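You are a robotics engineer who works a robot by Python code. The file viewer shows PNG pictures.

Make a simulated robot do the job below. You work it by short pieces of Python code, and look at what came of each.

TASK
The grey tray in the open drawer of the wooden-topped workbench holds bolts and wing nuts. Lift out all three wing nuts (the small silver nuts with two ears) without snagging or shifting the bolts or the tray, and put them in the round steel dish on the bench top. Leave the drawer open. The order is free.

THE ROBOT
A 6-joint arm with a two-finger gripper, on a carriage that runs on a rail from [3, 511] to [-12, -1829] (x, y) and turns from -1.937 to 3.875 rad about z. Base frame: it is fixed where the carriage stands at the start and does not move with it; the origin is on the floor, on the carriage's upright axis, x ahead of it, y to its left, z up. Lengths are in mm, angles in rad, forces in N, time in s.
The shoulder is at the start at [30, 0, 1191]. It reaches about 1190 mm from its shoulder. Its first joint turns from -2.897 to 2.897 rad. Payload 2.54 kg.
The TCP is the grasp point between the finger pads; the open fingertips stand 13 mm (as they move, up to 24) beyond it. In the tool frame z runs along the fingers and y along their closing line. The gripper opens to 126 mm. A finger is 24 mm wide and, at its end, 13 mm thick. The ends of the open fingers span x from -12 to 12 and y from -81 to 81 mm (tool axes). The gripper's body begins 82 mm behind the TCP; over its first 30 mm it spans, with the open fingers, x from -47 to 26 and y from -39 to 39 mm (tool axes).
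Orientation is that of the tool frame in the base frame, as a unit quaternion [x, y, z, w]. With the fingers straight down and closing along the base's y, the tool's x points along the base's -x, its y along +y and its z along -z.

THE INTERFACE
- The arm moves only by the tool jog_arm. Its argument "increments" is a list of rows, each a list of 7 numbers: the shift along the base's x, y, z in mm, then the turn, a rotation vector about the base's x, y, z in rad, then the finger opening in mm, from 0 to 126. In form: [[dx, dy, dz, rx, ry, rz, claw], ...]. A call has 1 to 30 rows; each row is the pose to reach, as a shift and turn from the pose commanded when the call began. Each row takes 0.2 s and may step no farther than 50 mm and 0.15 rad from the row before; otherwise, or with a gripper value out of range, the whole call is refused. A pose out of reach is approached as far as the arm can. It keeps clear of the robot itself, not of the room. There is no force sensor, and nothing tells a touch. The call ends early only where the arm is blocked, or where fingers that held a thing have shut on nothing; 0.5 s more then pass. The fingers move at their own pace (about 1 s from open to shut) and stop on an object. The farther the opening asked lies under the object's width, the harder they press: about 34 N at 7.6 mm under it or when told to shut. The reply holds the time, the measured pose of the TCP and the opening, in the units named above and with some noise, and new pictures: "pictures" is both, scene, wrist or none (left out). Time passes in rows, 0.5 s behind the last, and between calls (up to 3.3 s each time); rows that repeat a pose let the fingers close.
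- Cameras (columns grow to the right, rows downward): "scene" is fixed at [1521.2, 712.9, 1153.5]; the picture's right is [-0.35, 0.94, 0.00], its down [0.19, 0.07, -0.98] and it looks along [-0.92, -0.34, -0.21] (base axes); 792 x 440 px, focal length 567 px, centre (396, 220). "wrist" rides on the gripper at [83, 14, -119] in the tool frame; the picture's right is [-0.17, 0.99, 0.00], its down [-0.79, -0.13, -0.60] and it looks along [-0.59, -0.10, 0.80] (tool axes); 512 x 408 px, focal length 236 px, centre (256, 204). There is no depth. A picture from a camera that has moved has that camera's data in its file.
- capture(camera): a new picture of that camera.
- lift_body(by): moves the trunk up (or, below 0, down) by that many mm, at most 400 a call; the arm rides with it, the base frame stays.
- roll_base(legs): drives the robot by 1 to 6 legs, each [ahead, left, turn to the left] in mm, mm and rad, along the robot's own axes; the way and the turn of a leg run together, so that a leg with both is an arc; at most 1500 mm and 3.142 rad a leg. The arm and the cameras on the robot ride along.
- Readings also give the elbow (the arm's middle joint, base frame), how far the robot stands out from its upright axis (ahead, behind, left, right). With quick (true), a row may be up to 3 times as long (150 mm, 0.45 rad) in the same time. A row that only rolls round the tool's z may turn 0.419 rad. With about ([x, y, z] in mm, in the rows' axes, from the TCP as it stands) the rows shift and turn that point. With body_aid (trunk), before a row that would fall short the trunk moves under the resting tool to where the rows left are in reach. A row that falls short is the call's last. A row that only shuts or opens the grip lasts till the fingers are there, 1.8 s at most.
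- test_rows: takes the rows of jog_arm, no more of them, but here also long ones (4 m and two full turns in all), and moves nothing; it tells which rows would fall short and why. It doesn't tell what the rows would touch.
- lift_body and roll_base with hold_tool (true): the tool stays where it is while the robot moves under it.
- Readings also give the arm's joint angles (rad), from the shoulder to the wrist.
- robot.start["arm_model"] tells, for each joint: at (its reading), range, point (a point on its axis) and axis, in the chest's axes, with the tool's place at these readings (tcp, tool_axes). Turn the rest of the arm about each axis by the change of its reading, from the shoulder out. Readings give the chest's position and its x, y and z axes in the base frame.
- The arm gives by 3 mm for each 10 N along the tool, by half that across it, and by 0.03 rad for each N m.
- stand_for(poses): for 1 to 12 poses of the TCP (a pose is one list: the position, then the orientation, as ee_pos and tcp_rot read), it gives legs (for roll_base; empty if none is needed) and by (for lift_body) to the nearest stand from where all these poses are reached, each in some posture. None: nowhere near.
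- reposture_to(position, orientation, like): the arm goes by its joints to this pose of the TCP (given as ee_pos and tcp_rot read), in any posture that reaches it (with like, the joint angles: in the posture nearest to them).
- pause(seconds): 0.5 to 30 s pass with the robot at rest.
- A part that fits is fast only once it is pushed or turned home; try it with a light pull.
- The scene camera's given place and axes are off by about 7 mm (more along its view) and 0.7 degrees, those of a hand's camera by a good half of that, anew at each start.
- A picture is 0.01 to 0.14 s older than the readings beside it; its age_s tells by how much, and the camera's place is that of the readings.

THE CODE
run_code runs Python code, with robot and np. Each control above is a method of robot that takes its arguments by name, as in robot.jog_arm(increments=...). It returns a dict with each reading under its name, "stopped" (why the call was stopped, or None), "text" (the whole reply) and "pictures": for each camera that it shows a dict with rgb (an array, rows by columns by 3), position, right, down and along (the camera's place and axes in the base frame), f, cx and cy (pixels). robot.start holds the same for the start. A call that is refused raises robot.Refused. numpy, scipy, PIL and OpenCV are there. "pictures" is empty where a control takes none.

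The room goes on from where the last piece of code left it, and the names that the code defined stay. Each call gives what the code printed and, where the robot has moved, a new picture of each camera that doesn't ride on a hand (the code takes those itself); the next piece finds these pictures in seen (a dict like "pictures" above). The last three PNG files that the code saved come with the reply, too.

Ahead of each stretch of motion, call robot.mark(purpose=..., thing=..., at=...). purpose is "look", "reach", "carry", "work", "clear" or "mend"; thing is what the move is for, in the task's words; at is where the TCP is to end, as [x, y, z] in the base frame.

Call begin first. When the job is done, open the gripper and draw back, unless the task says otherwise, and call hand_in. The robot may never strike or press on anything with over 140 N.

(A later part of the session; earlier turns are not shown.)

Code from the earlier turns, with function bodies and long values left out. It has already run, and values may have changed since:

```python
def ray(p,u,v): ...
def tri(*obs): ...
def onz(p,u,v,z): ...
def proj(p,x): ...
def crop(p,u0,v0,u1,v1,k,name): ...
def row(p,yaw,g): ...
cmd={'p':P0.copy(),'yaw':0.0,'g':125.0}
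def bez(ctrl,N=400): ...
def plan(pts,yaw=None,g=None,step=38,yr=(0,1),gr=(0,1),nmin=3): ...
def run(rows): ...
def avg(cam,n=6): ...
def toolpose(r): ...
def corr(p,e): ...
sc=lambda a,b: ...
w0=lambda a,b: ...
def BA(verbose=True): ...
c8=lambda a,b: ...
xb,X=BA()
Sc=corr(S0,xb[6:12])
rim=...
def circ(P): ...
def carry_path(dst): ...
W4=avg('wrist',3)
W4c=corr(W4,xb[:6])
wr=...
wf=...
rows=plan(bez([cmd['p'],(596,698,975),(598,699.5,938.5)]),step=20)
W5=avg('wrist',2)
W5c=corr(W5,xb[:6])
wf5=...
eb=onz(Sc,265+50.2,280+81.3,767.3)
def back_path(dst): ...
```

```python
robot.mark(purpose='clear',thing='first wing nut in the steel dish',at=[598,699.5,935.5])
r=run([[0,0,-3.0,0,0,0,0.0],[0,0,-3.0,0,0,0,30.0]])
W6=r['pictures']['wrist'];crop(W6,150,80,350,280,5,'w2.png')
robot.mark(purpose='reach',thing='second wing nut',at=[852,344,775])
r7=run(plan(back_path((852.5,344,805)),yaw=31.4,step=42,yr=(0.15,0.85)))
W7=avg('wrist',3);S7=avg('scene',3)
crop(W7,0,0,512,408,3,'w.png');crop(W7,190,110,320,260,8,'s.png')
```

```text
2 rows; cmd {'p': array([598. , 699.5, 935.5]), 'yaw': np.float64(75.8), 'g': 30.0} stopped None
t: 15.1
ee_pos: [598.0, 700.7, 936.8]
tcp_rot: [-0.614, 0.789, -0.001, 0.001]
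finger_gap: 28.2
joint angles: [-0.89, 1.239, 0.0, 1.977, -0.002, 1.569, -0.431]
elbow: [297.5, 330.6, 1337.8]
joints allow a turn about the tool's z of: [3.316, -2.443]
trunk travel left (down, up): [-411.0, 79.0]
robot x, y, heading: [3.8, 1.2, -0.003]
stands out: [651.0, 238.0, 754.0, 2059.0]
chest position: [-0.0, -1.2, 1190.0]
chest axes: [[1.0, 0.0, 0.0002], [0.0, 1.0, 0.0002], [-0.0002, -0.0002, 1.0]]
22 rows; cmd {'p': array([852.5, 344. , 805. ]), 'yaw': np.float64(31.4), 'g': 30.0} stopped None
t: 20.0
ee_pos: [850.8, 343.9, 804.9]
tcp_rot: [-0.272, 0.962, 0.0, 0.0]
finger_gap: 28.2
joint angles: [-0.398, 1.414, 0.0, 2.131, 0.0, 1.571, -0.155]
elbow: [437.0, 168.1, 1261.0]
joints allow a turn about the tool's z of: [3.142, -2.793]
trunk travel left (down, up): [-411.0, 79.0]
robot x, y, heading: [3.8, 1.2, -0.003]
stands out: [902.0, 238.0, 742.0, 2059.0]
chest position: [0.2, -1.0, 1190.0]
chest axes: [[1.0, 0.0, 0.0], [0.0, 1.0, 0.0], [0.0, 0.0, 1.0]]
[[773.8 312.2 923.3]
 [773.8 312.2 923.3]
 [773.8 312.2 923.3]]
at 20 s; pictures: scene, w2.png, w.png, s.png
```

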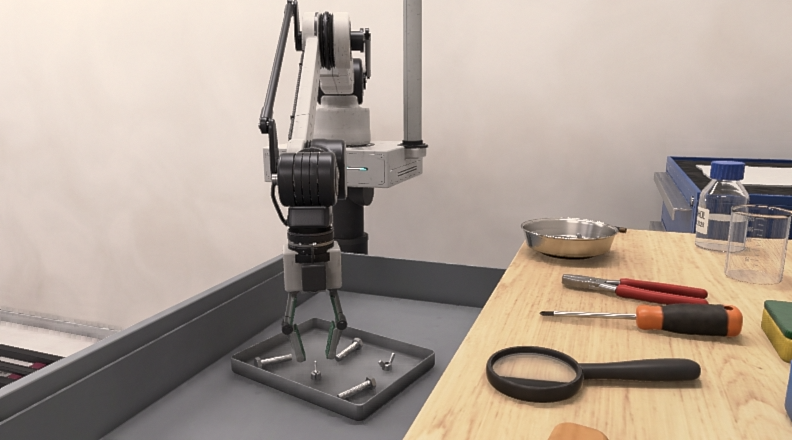

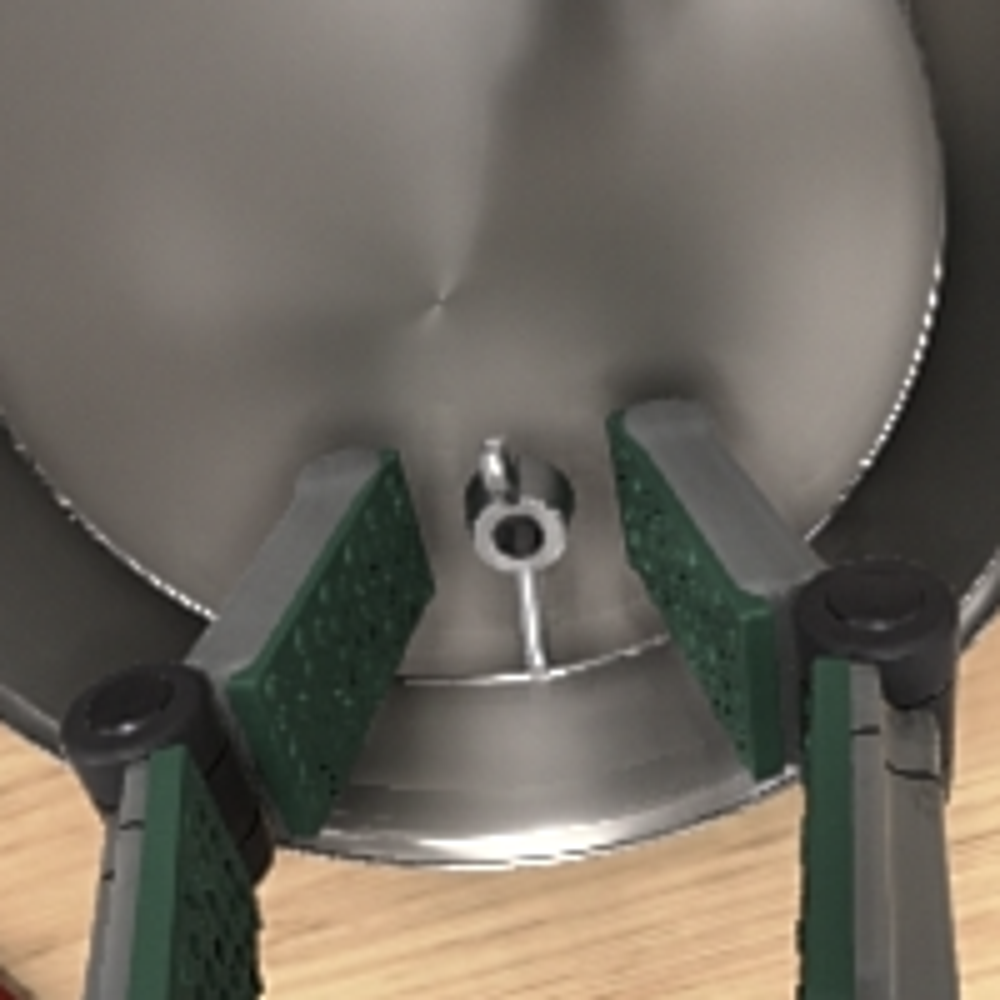

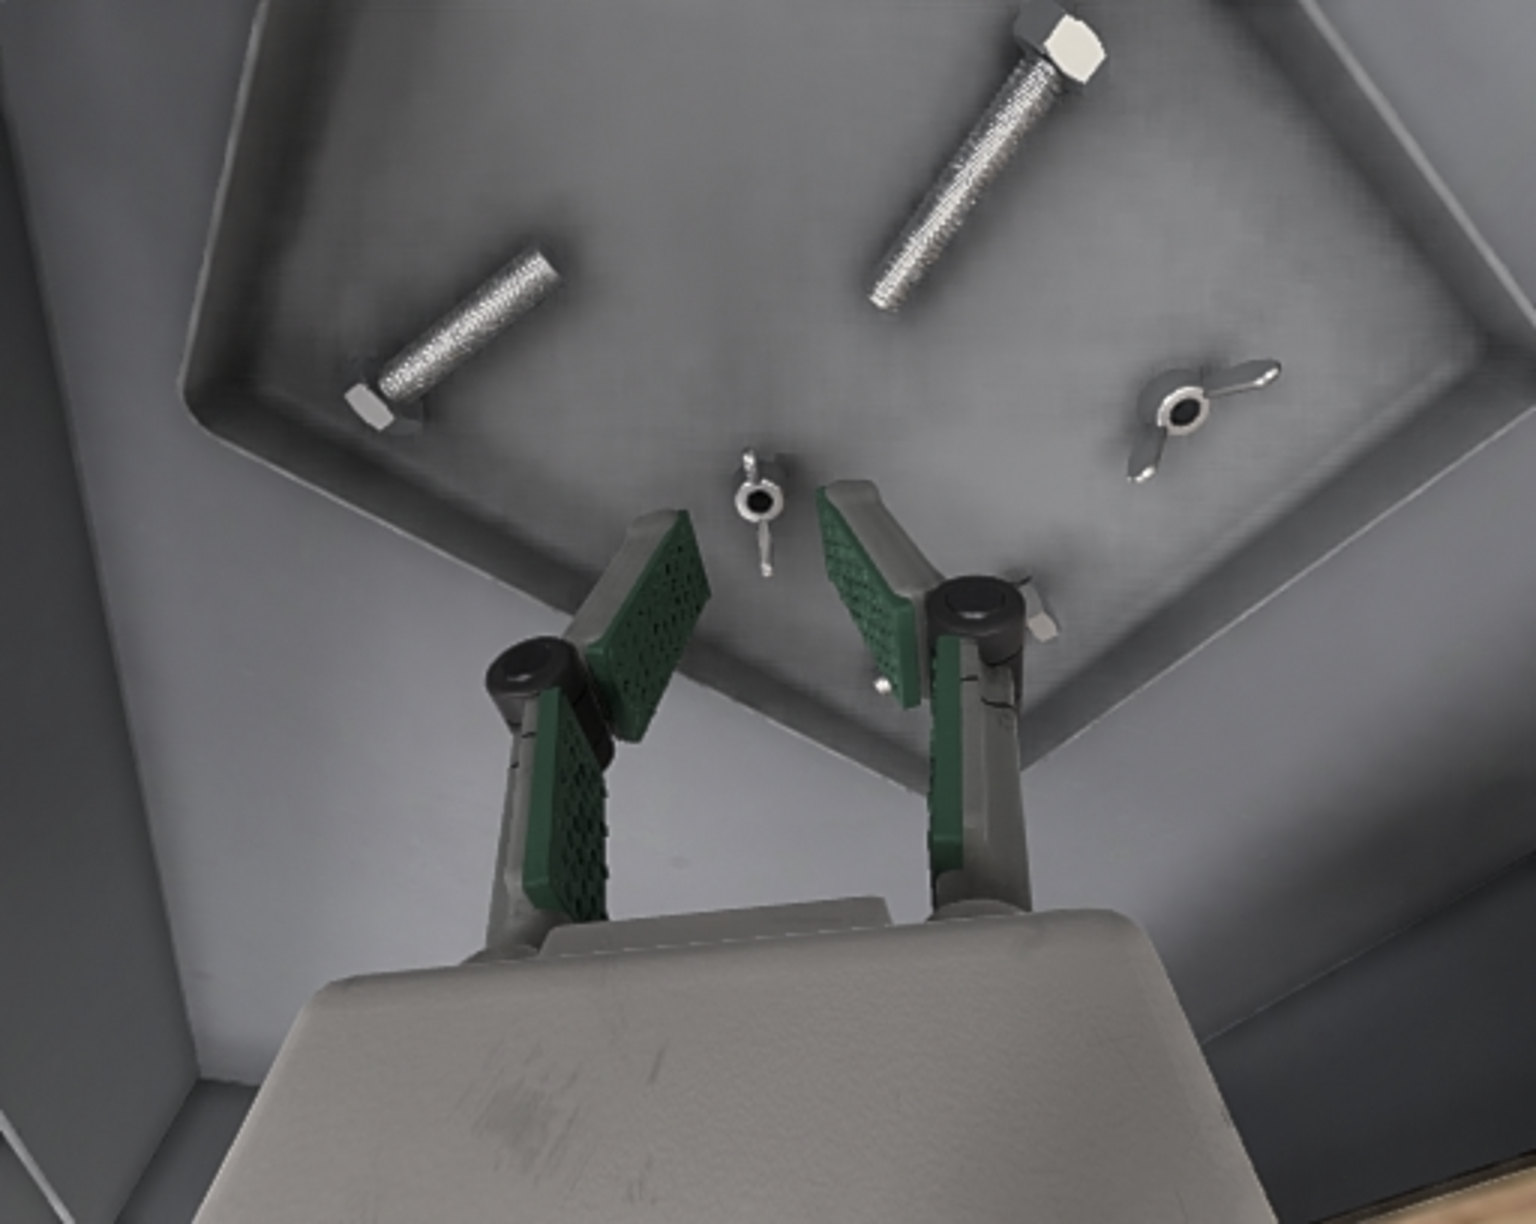

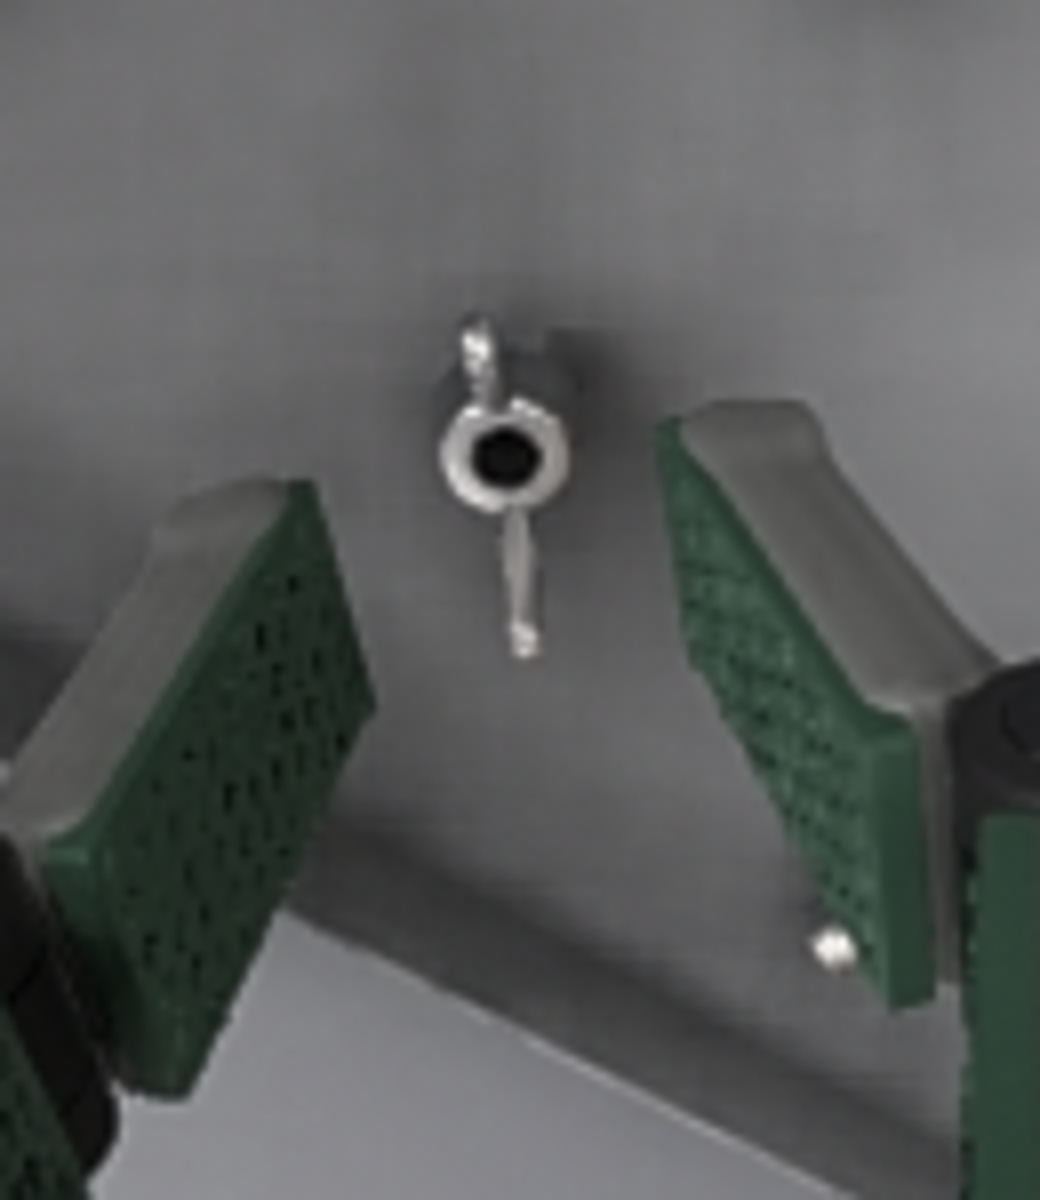

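```python
W7c=corr(W7,xb[:6])
B=onz(W7c,*c8(505,457),758.1);e1=onz(W7c,*c8(476,340),767.2);e2=onz(W7c,*c8(524,640),767.2)
yB=np.degrees(np.arctan2(*(e2-e1)[[1,0]]));print(B,yB)
C=onz(W7c,1184/3,411/3,758.1);e1=onz(W7c,1273/3,373/3,767.2);e2=onz(W7c,1142/3,474/3,767.2);print(C,np.degrees(np.arctan2(*(e2-e1)[[1,0]])))
assert np.linalg.norm(B[:2]-cmd['p'][:2])<5 and abs(yB-31.4)<6
tg=(B[0]+0.8,B[1],774.7)
robot.mark(purpose='reach',thing='second wing nut',at=[float(v) for v in tg])
rows=plan(bez([cmd['p'],tg]),yaw=yB,step=12)
rows+=[rows[-1][:6]+[0.0]]
r8=run(rows)
W8=avg('wrist',2);crop(W8,190,110,320,260,6,'w.png')
```

```text
[853.94 344.28 758.1 ] 28.973861577322936
[793.35 431.44 758.1 ] -19.740399501314702
5 rows; cmd {'p': array([854.74, 344.28, 774.7 ]), 'yaw': np.float64(28.973861577322936), 'g': 0.0} stopped None
t: 21.0
ee_pos: [852.9, 346.1, 781.0]
tcp_rot: [-0.255, 0.967, 0.0, 0.0]
finger_gap: 28.2
joint angles: [-0.398, 1.463, 0.0, 2.138, 0.0, 1.571, -0.119]
elbow: [442.3, 173.4, 1238.6]
out of reach, approached as far as the arm can: row 4 (row 4: joint 2 at its end (1 is at the shoulder); short by 6.0 mm and 0.0 rad)
joints allow a turn about the tool's z of: [2.967, -2.793]
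trunk travel left (down, up): [-411.0, 79.0]
robot x, y, heading: [3.8, 1.2, -0.003]
stands out: [903.0, 238.0, 742.0, 2059.0]
chest position: [0.2, -1.0, 1190.0]
chest axes: [[1.0, 0.0, 0.0], [0.0, 1.0, 0.0], [0.0, 0.0, 1.0]]
[[773.4 316.7 899.5]
 [773.4 316.7 899.5]]
at 21 s; pictures: scene, w.png
```

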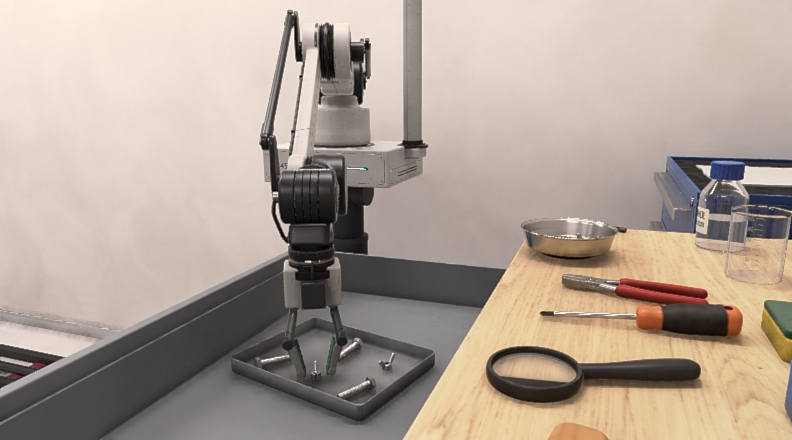

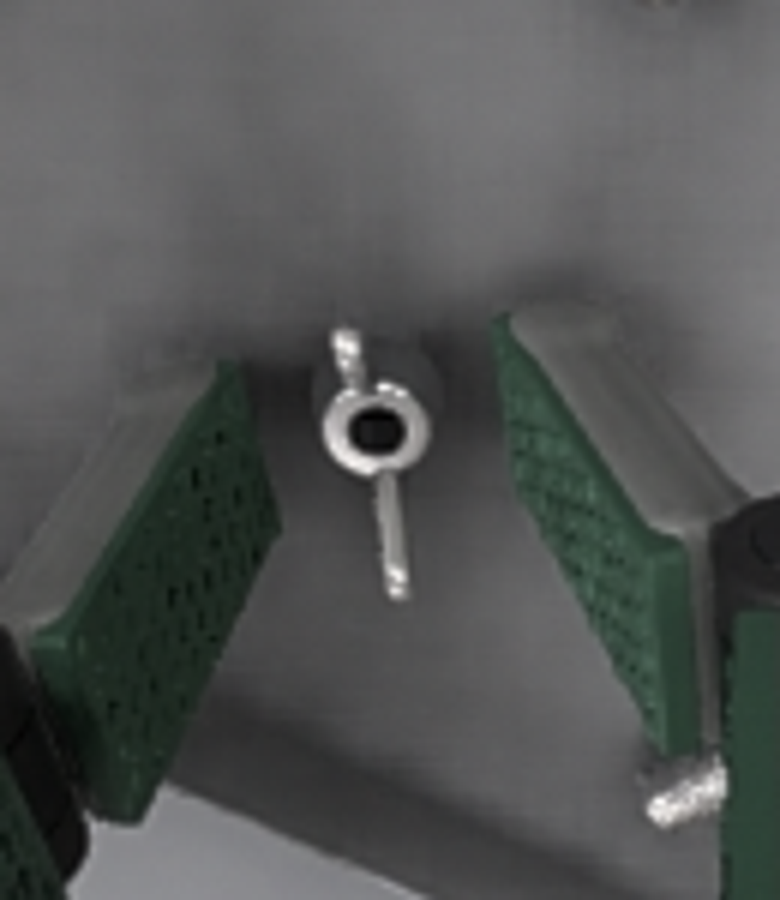

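```python
cmd['g']=30.0
robot.mark(purpose='reach',thing='second wing nut',at=[853,345,775.5])
r=robot.lift_body(by=-5.5);print(r['text'])
W9=avg('wrist',2);crop(W9,190,110,320,260,8,'w.png')
S9=avg('scene',3);crop(S9,275,320,355,400,10,'s.png')
```

```text
t: 21.6
ee_pos: [853.8, 345.3, 776.0]
tcp_rot: [-0.256, 0.967, 0.0, 0.0]
finger_gap: 28.2
joint angles: [-0.398, 1.466, 0.0, 2.14, 0.0, 1.571, -0.119]
elbow: [438.6, 172.6, 1234.3]
trunk travel left (down, up): [-405.0, 85.0]
robot x, y, heading: [3.8, 1.2, -0.003]
stands out: [903.0, 238.0, 742.0, 2059.0]
chest position: [0.0, -0.5, 1187.4]
chest axes: [[1.0, 0.0, -0.0001], [0.0, 1.0, -0.0001], [0.0001, 0.0001, 1.0]]
[[773.3 317.3 894.8]
 [773.3 317.3 894.8]]
at 22 s; pictures: scene, w.png, s.png
```

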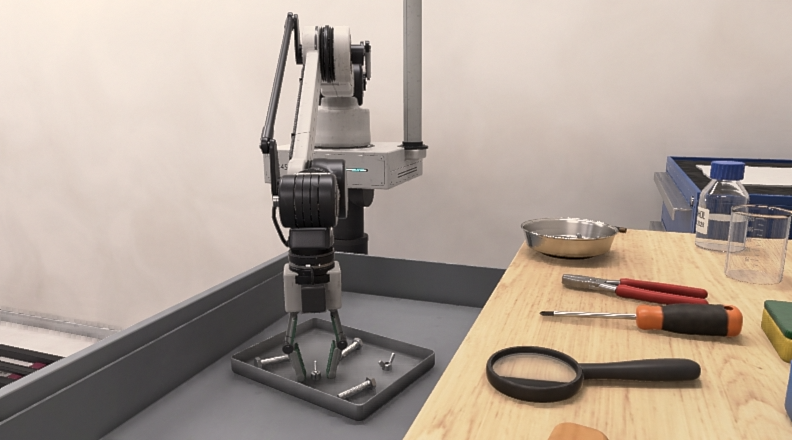

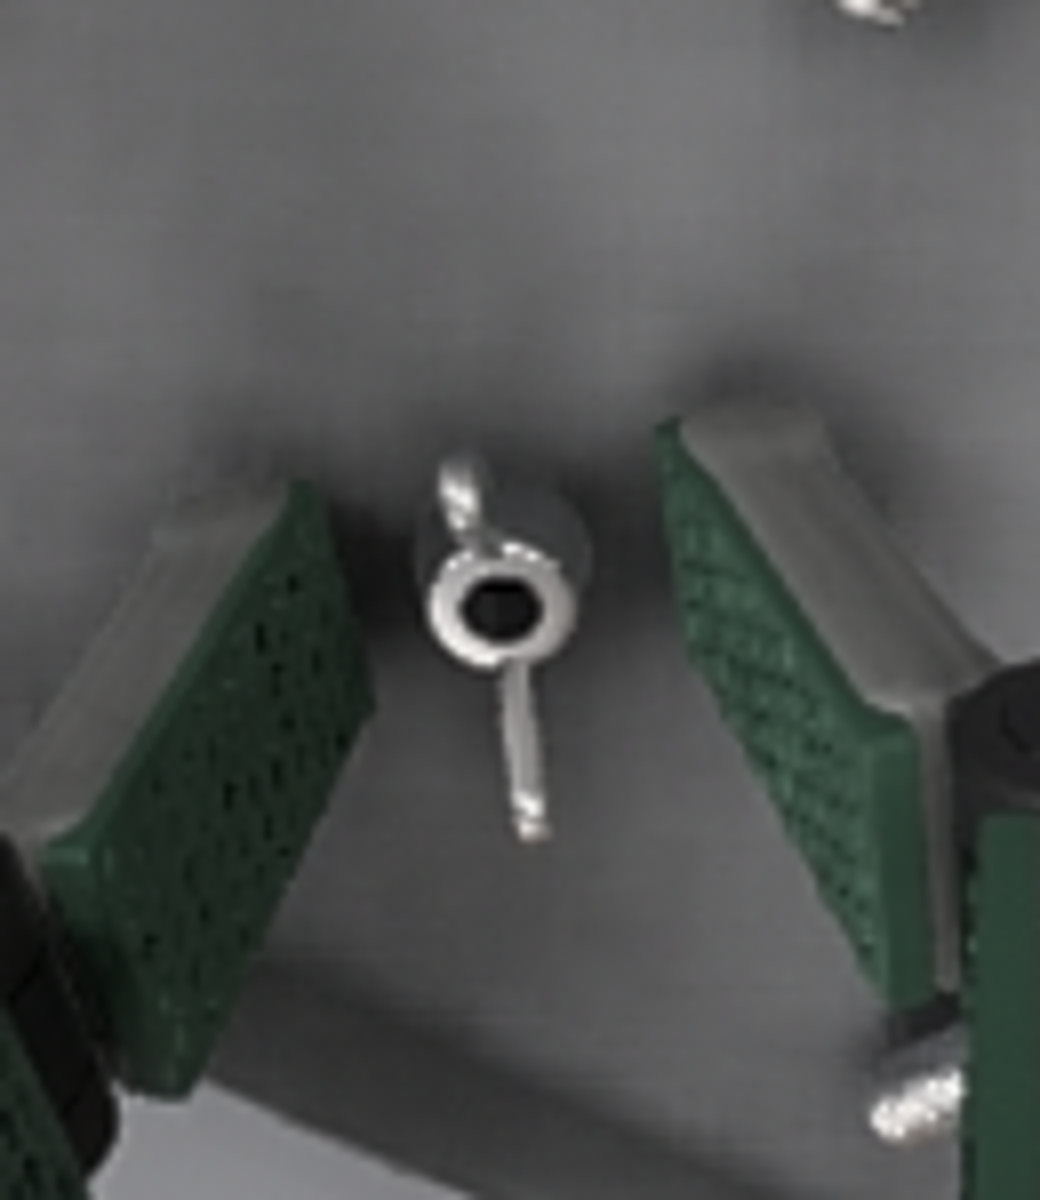

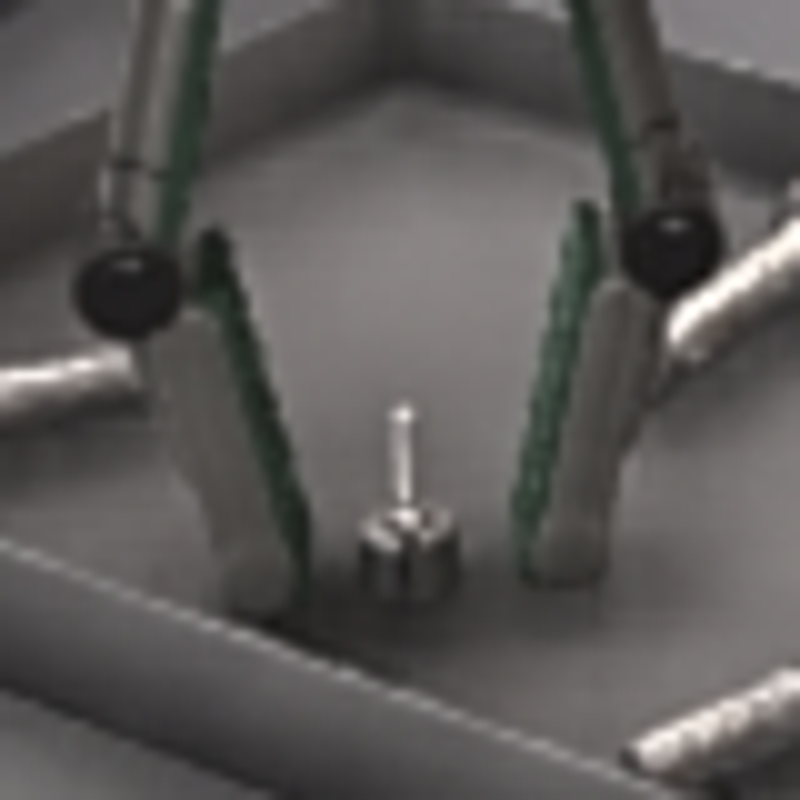

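```python
print(robot.test_rows(increments=[[0,0,0,0,0,0,0]])['text'])
r=run([[0,0,0,0,0,0,0.0]])
W9=avg('wrist',2);crop(W9,190,110,320,260,6,'w.png')
S9=avg('scene',3);crop(S9,275,320,355,400,10,'s.png')
```

```text
every row is in reach
1 rows; cmd {'p': array([854.74, 344.28, 774.7 ]), 'yaw': np.float64(28.973861577322936), 'g': 0.0} stopped None
t: 22.4
ee_pos: [853.7, 345.2, 776.2]
tcp_rot: [-0.256, 0.967, 0.0, 0.0]
finger_gap: 11.5
joint angles: [-0.398, 1.466, 0.0, 2.14, 0.0, 1.571, -0.119]
elbow: [438.6, 172.6, 1234.3]
joints allow a turn about the tool's z of: [2.967, -2.793]
trunk travel left (down, up): [-405.0, 85.0]
robot x, y, heading: [3.8, 1.2, -0.003]
stands out: [903.0, 238.0, 742.0, 2059.0]
chest position: [-0.1, -0.6, 1187.5]
chest axes: [[1.0, 0.0, 0.0], [0.0, 1.0, 0.0], [0.0, 0.0, 1.0]]
[[773.2 317.3 895. ]
 [773.2 317.3 895. ]]
at 22 s; pictures: scene, w.png, s.png
```

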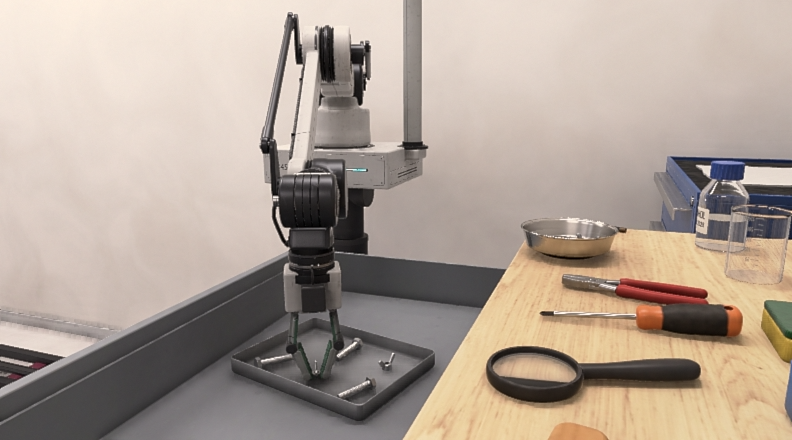

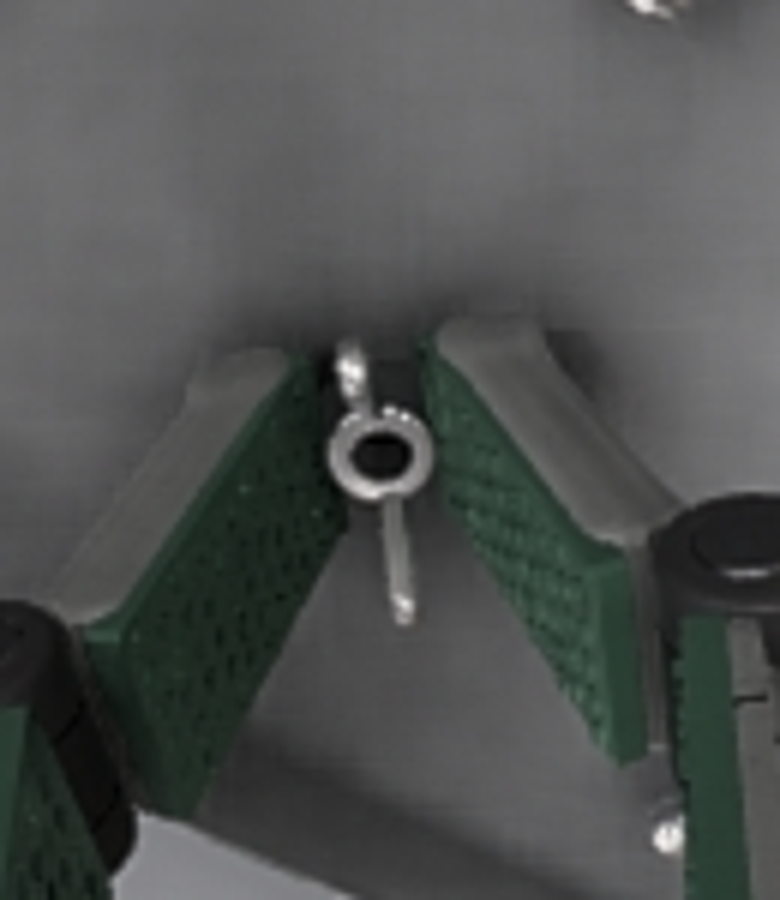

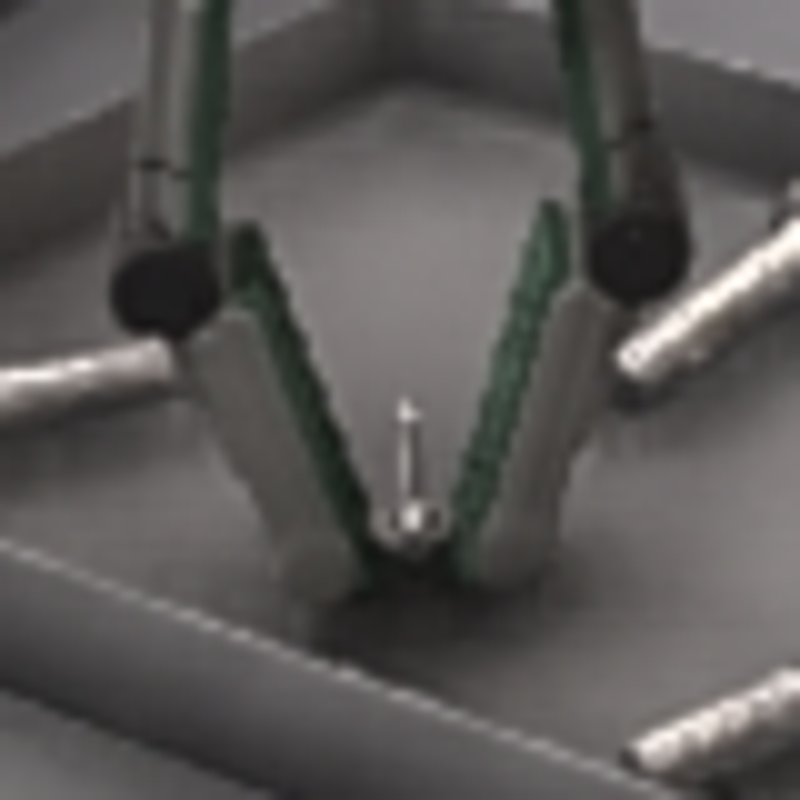

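```python
cmd['p']=np.array([853.8,345.0,775.6]);cmd['yaw']=29.6
def carry_full(dst):
    p=cmd['p'];d=np.array(dst,float)
    return bez([p,p+[0,0,120],p+[0,0,270],(d[0],d[1],1070),(d[0],d[1],1010),(d[0],d[1],970),d])
pts=carry_full((570,654,937));print(pts[::20])
rows=plan(pts,step=40);print(robot.test_rows(increments=rows)['text'])
robot.mark(purpose='carry',thing='second wing nut to the steel dish',at=[570,654,935])
r10=run(rows)
W10=avg('wrist',2);crop(W10,0,0,512,408,3,'w.png')
```

```text
[[ 853.8   345.    775.6 ]
 [ 853.16  345.69  812.45]
 [ 849.27  349.93  849.46]
 [ 840.28  359.72  884.91]
 [ 825.56  375.74  917.48]
 [ 805.43  397.66  946.17]
 [ 780.84  424.44  970.33]
 [ 753.14  454.6   989.59]
 [ 723.89  486.45 1003.84]
 [ 694.66  518.28 1013.17]
 [ 666.89  548.51 1017.88]
 [ 641.8   575.83 1018.41]
 [ 620.27  599.27 1015.32]
 [ 602.82  618.26 1009.25]
 [ 589.61  632.65 1000.88]
 [ 580.39  642.69  990.9 ]
 [ 574.64  648.95  979.96]
 [ 571.58  652.28  968.65]
 [ 570.33  653.64  957.45]
 [ 570.02  653.98  946.69]]
every row is in reach
22 rows; cmd {'p': array([570., 654., 937.]), 'yaw': np.float64(29.6), 'g': 0.0} stopped None
t: 27.2
ee_pos: [570.3, 654.0, 939.5]
tcp_rot: [-0.256, 0.967, 0.0, 0.001]
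finger_gap: 11.5
joint angles: [-0.881, 1.093, 0.0, 2.128, 0.0, 1.571, 0.365]
elbow: [284.6, 306.6, 1393.3]
joints allow a turn about the tool's z of: [2.618, -3.316]
trunk travel left (down, up): [-405.0, 85.0]
robot x, y, heading: [3.8, 1.2, -0.003]
stands out: [622.0, 238.0, 742.0, 2059.0]
chest position: [-0.2, -0.7, 1187.6]
chest axes: [[1.0, 0.0, 0.0001], [0.0, 1.0, 0.0001], [-0.0001, -0.0001, 1.0]]
[[ 488.2  624.9 1057.5]
 [ 488.2  624.9 1057.5]]
at 27 s; pictures: scene, w.png
```

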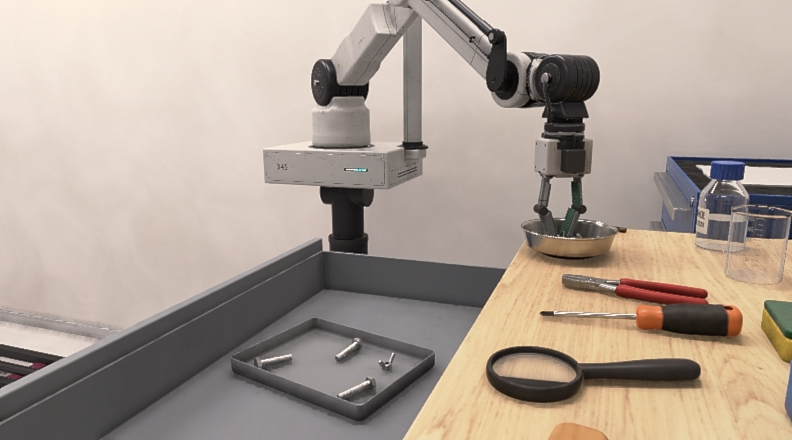

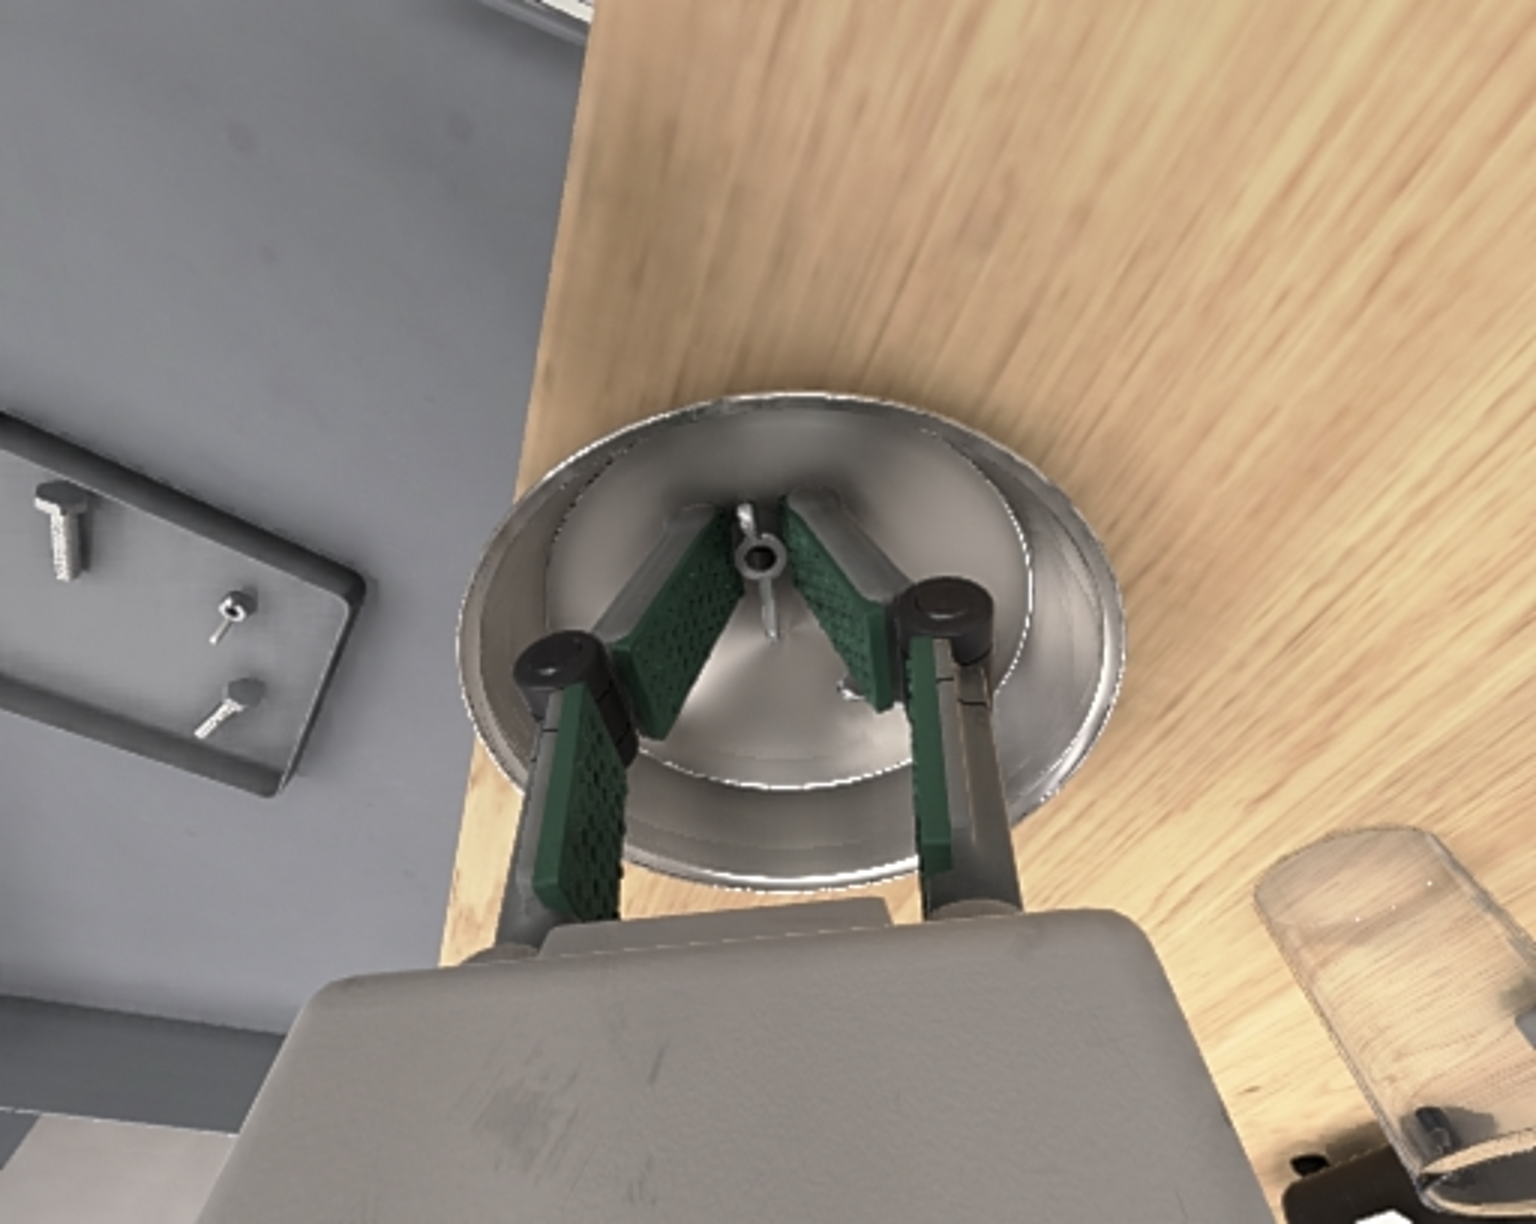

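```python
cmd['p'][2]=938.3
print(robot.test_rows(increments=[[0,0,90,0,0,0,30],[223.5,-222.3,60,0,0,-0.84,30],[223.5,-222.3,-170,0,0,-0.84,30]])['text'])
robot.mark(purpose='clear',thing='second wing nut in the steel dish',at=[570,654,935])
r=run([[0,0,-3.8,0,0,0,0.0],[0,0,-3.8,0,0,0,30.0]])
crop(r['pictures']['wrist'],150,100,380,300,4,'w2.png')
robot.mark(purpose='reach',thing='third wing nut',at=[793,432,775.5])
r11=run(plan(back_path((793.5,431.5,805)),yaw=-18.5,step=40,yr=(0.15,0.85)))
W11=avg('wrist',3)
crop(W11,0,0,512,408,3,'w.png');crop(W11,190,110,320,260,8,'s.png')
```

```text
every row is in reach
2 rows; cmd {'p': array([570. , 654. , 934.5]), 'yaw': np.float64(29.6), 'g': 30.0} stopped None
t: 27.8
ee_pos: [568.4, 653.4, 936.6]
tcp_rot: [-0.256, 0.967, 0.001, 0.001]
finger_gap: 29.1
joint angles: [-0.881, 1.098, 0.0, 2.133, 0.0, 1.569, 0.365]
elbow: [282.9, 308.3, 1391.0]
joints allow a turn about the tool's z of: [2.618, -3.316]
trunk travel left (down, up): [-405.0, 85.0]
robot x, y, heading: [3.8, 1.2, -0.003]
stands out: [622.0, 238.0, 742.0, 2059.0]
chest position: [-0.4, -0.9, 1187.5]
chest axes: [[1.0, 0.0, 0.0003], [0.0, 1.0, 0.0003], [-0.0003, -0.0003, 1.0]]
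19 rows; cmd {'p': array([793.5, 431.5, 805. ]), 'yaw': np.float64(-18.5), 'g': 30.0} stopped None
t: 32.1
ee_pos: [792.9, 431.3, 804.1]
tcp_rot: [0.161, 0.987, -0.002, 0.0]
finger_gap: 28.7
joint angles: [-0.515, 1.372, 0.0, 2.178, -0.002, 1.573, 0.84]
elbow: [411.8, 215.7, 1274.5]
joints allow a turn about the tool's z of: [2.094, -3.84]
trunk travel left (down, up): [-405.0, 85.0]
robot x, y, heading: [3.8, 1.2, -0.003]
stands out: [845.0, 238.0, 742.0, 2059.0]
chest position: [0.0, -0.6, 1187.5]
chest axes: [[1.0, 0.0, -0.0001], [0.0, 1.0, 0.0], [0.0001, 0.0, 1.0]]
[[718.1 470.4 921.3]
 [718.1 470.4 921.3]
 [718.1 470.4 921.3]]
at 32 s; pictures: scene, w2.png, w.png, s.png
```

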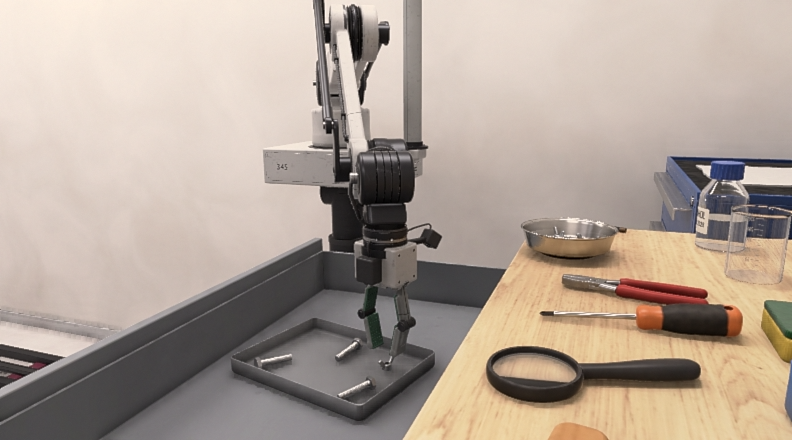

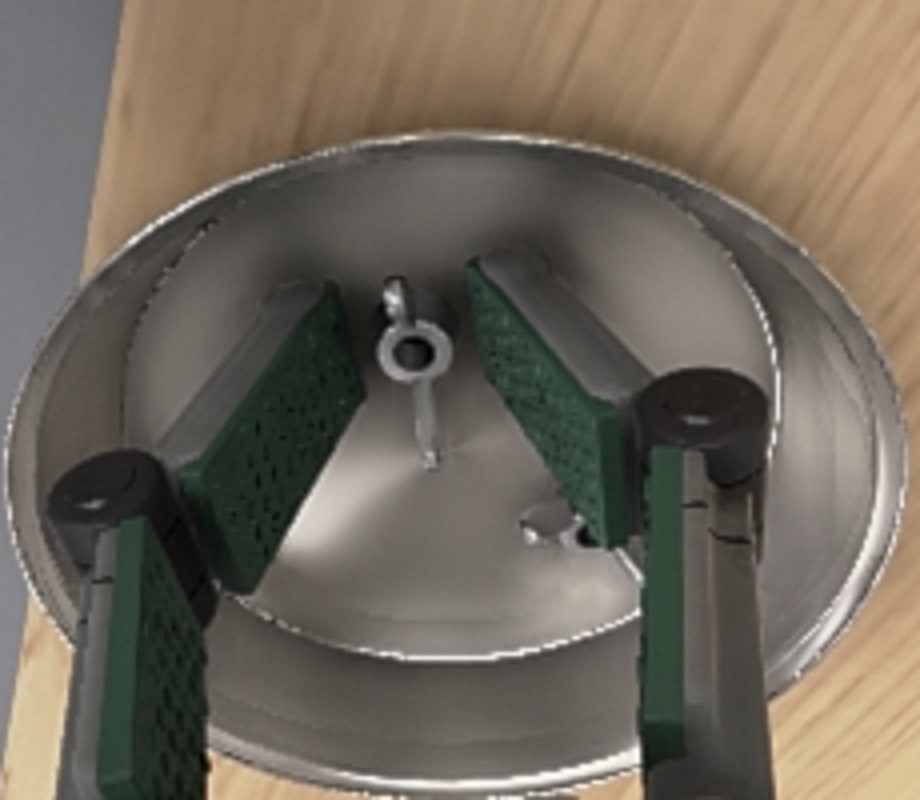

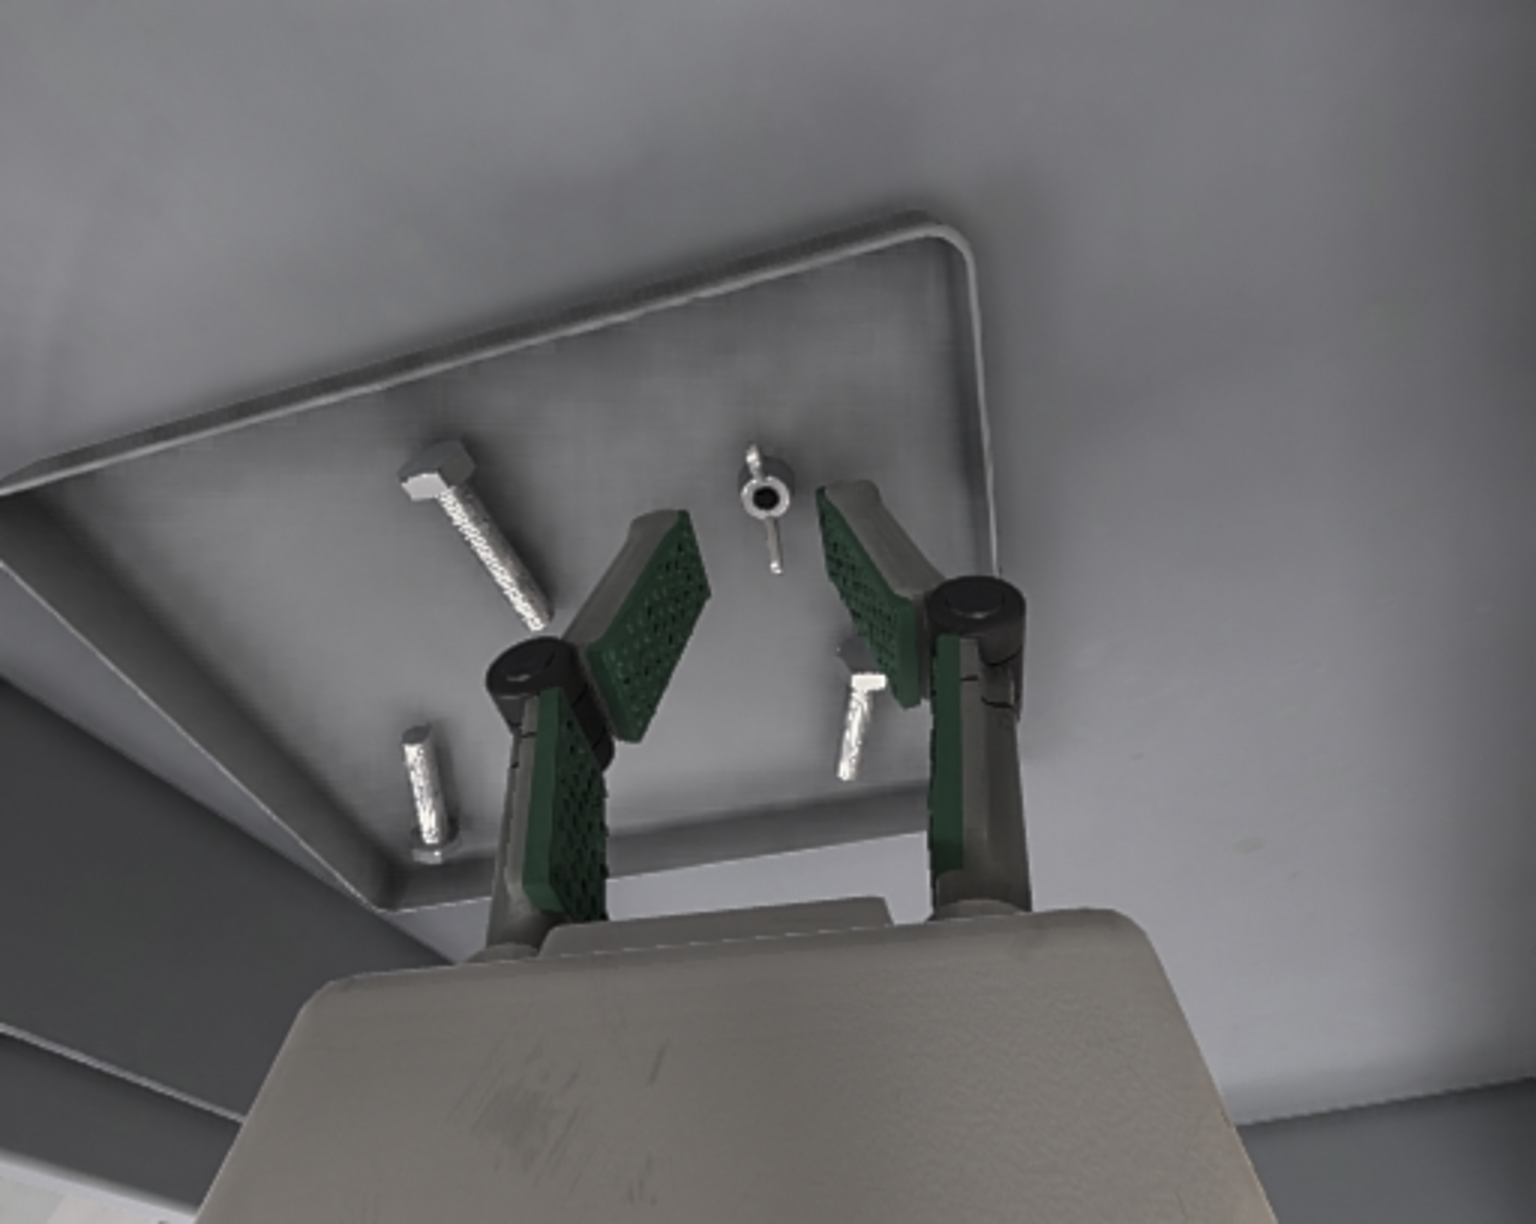

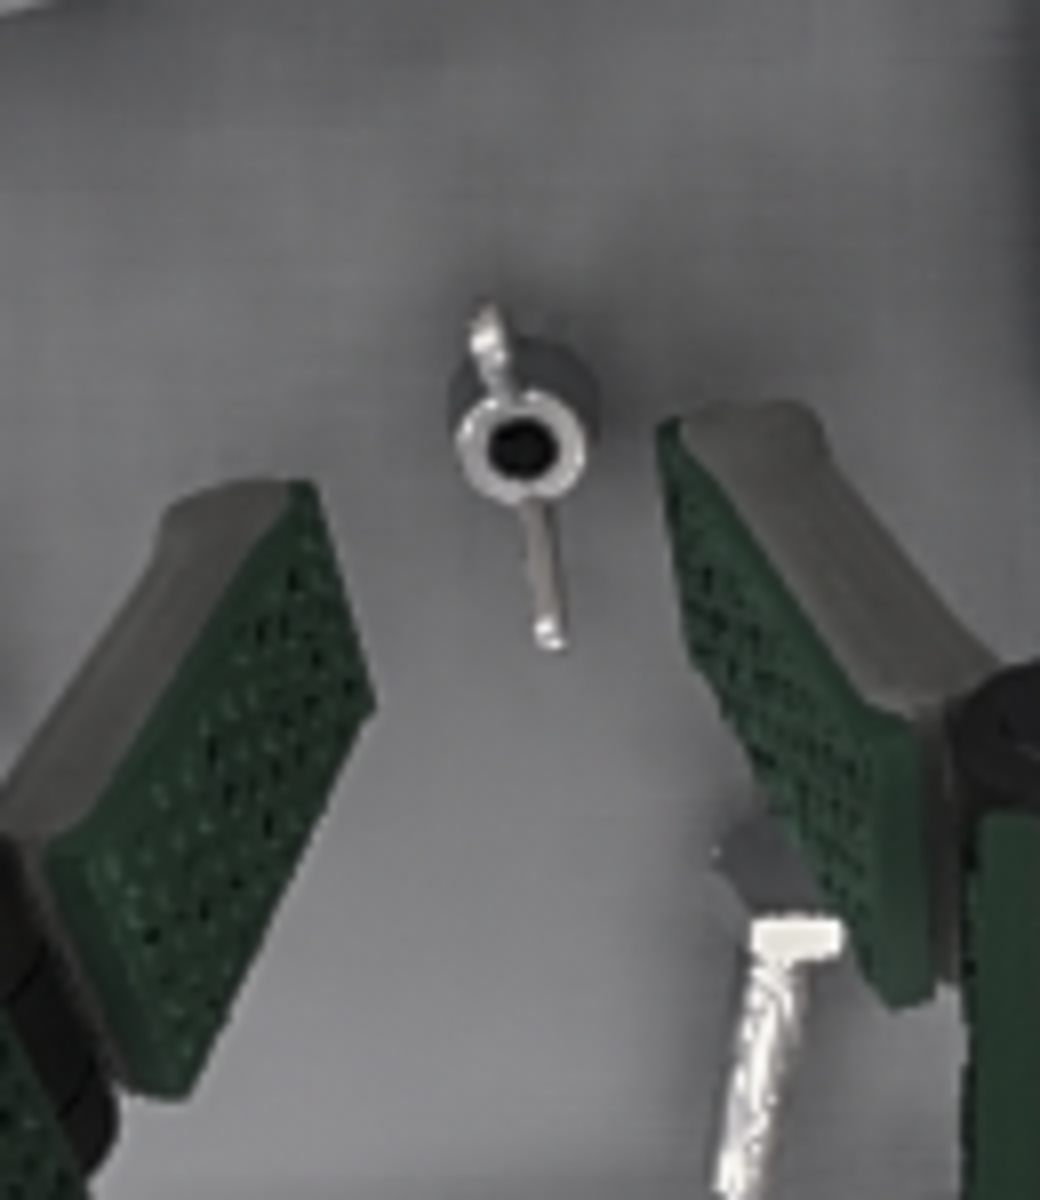

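```python
Wc=corr(W11,xb[:6])
C=onz(Wc,*c8(522,448),758.1);e1=onz(Wc,*c8(487,333),767.2);e2=onz(Wc,*c8(550,636),767.2)
yC=np.degrees(np.arctan2(*(e2-e1)[[1,0]]));print(C,yC,'wall',onz(Wc,990/3,480/3,770))
assert np.linalg.norm(C[:2]-cmd['p'][:2])<5 and abs(yC+18.5)<6
tg=(C[0]+0.6,C[1],775.3)
rows=plan(bez([cmd['p'],tg]),step=12);rows+=[rows[-1][:6]+[0.0]]
t=robot.test_rows(increments=rows)['text'];print(t);assert 'every row' in t
robot.mark(purpose='reach',thing='third wing nut',at=[float(v) for v in tg])
r12=run(rows)
W12=avg('wrist',2);crop(W12,190,110,320,260,6,'w.png')
S12=avg('scene',3);crop(S12,500,190,660,280,8,'s.png')
```

```text
[792.82 431.86 758.1 ] -18.308021339767464 wall [808.57 483.78 770.  ]
every row is in reach
5 rows; cmd {'p': array([793.42, 431.86, 775.3 ]), 'yaw': np.float64(-18.5), 'g': 0.0} stopped None
t: 34.0
ee_pos: [792.3, 432.3, 774.1]
tcp_rot: [0.161, 0.987, -0.001, 0.0]
finger_gap: 11.5
joint angles: [-0.515, 1.426, 0.0, 2.197, -0.002, 1.573, 0.84]
elbow: [415.2, 219.5, 1248.8]
joints allow a turn about the tool's z of: [2.094, -3.84]
trunk travel left (down, up): [-405.0, 85.0]
robot x, y, heading: [3.8, 1.2, -0.003]
stands out: [845.0, 238.0, 742.0, 2059.0]
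chest position: [-0.1, -0.6, 1187.5]
chest axes: [[1.0, 0.0, 0.0], [0.0, 1.0, 0.0], [0.0, 0.0, 1.0]]
[[718.3 471.2 891.4]
 [718.3 471.2 891.4]]
at 34 s; pictures: scene, w.png, s.png
```

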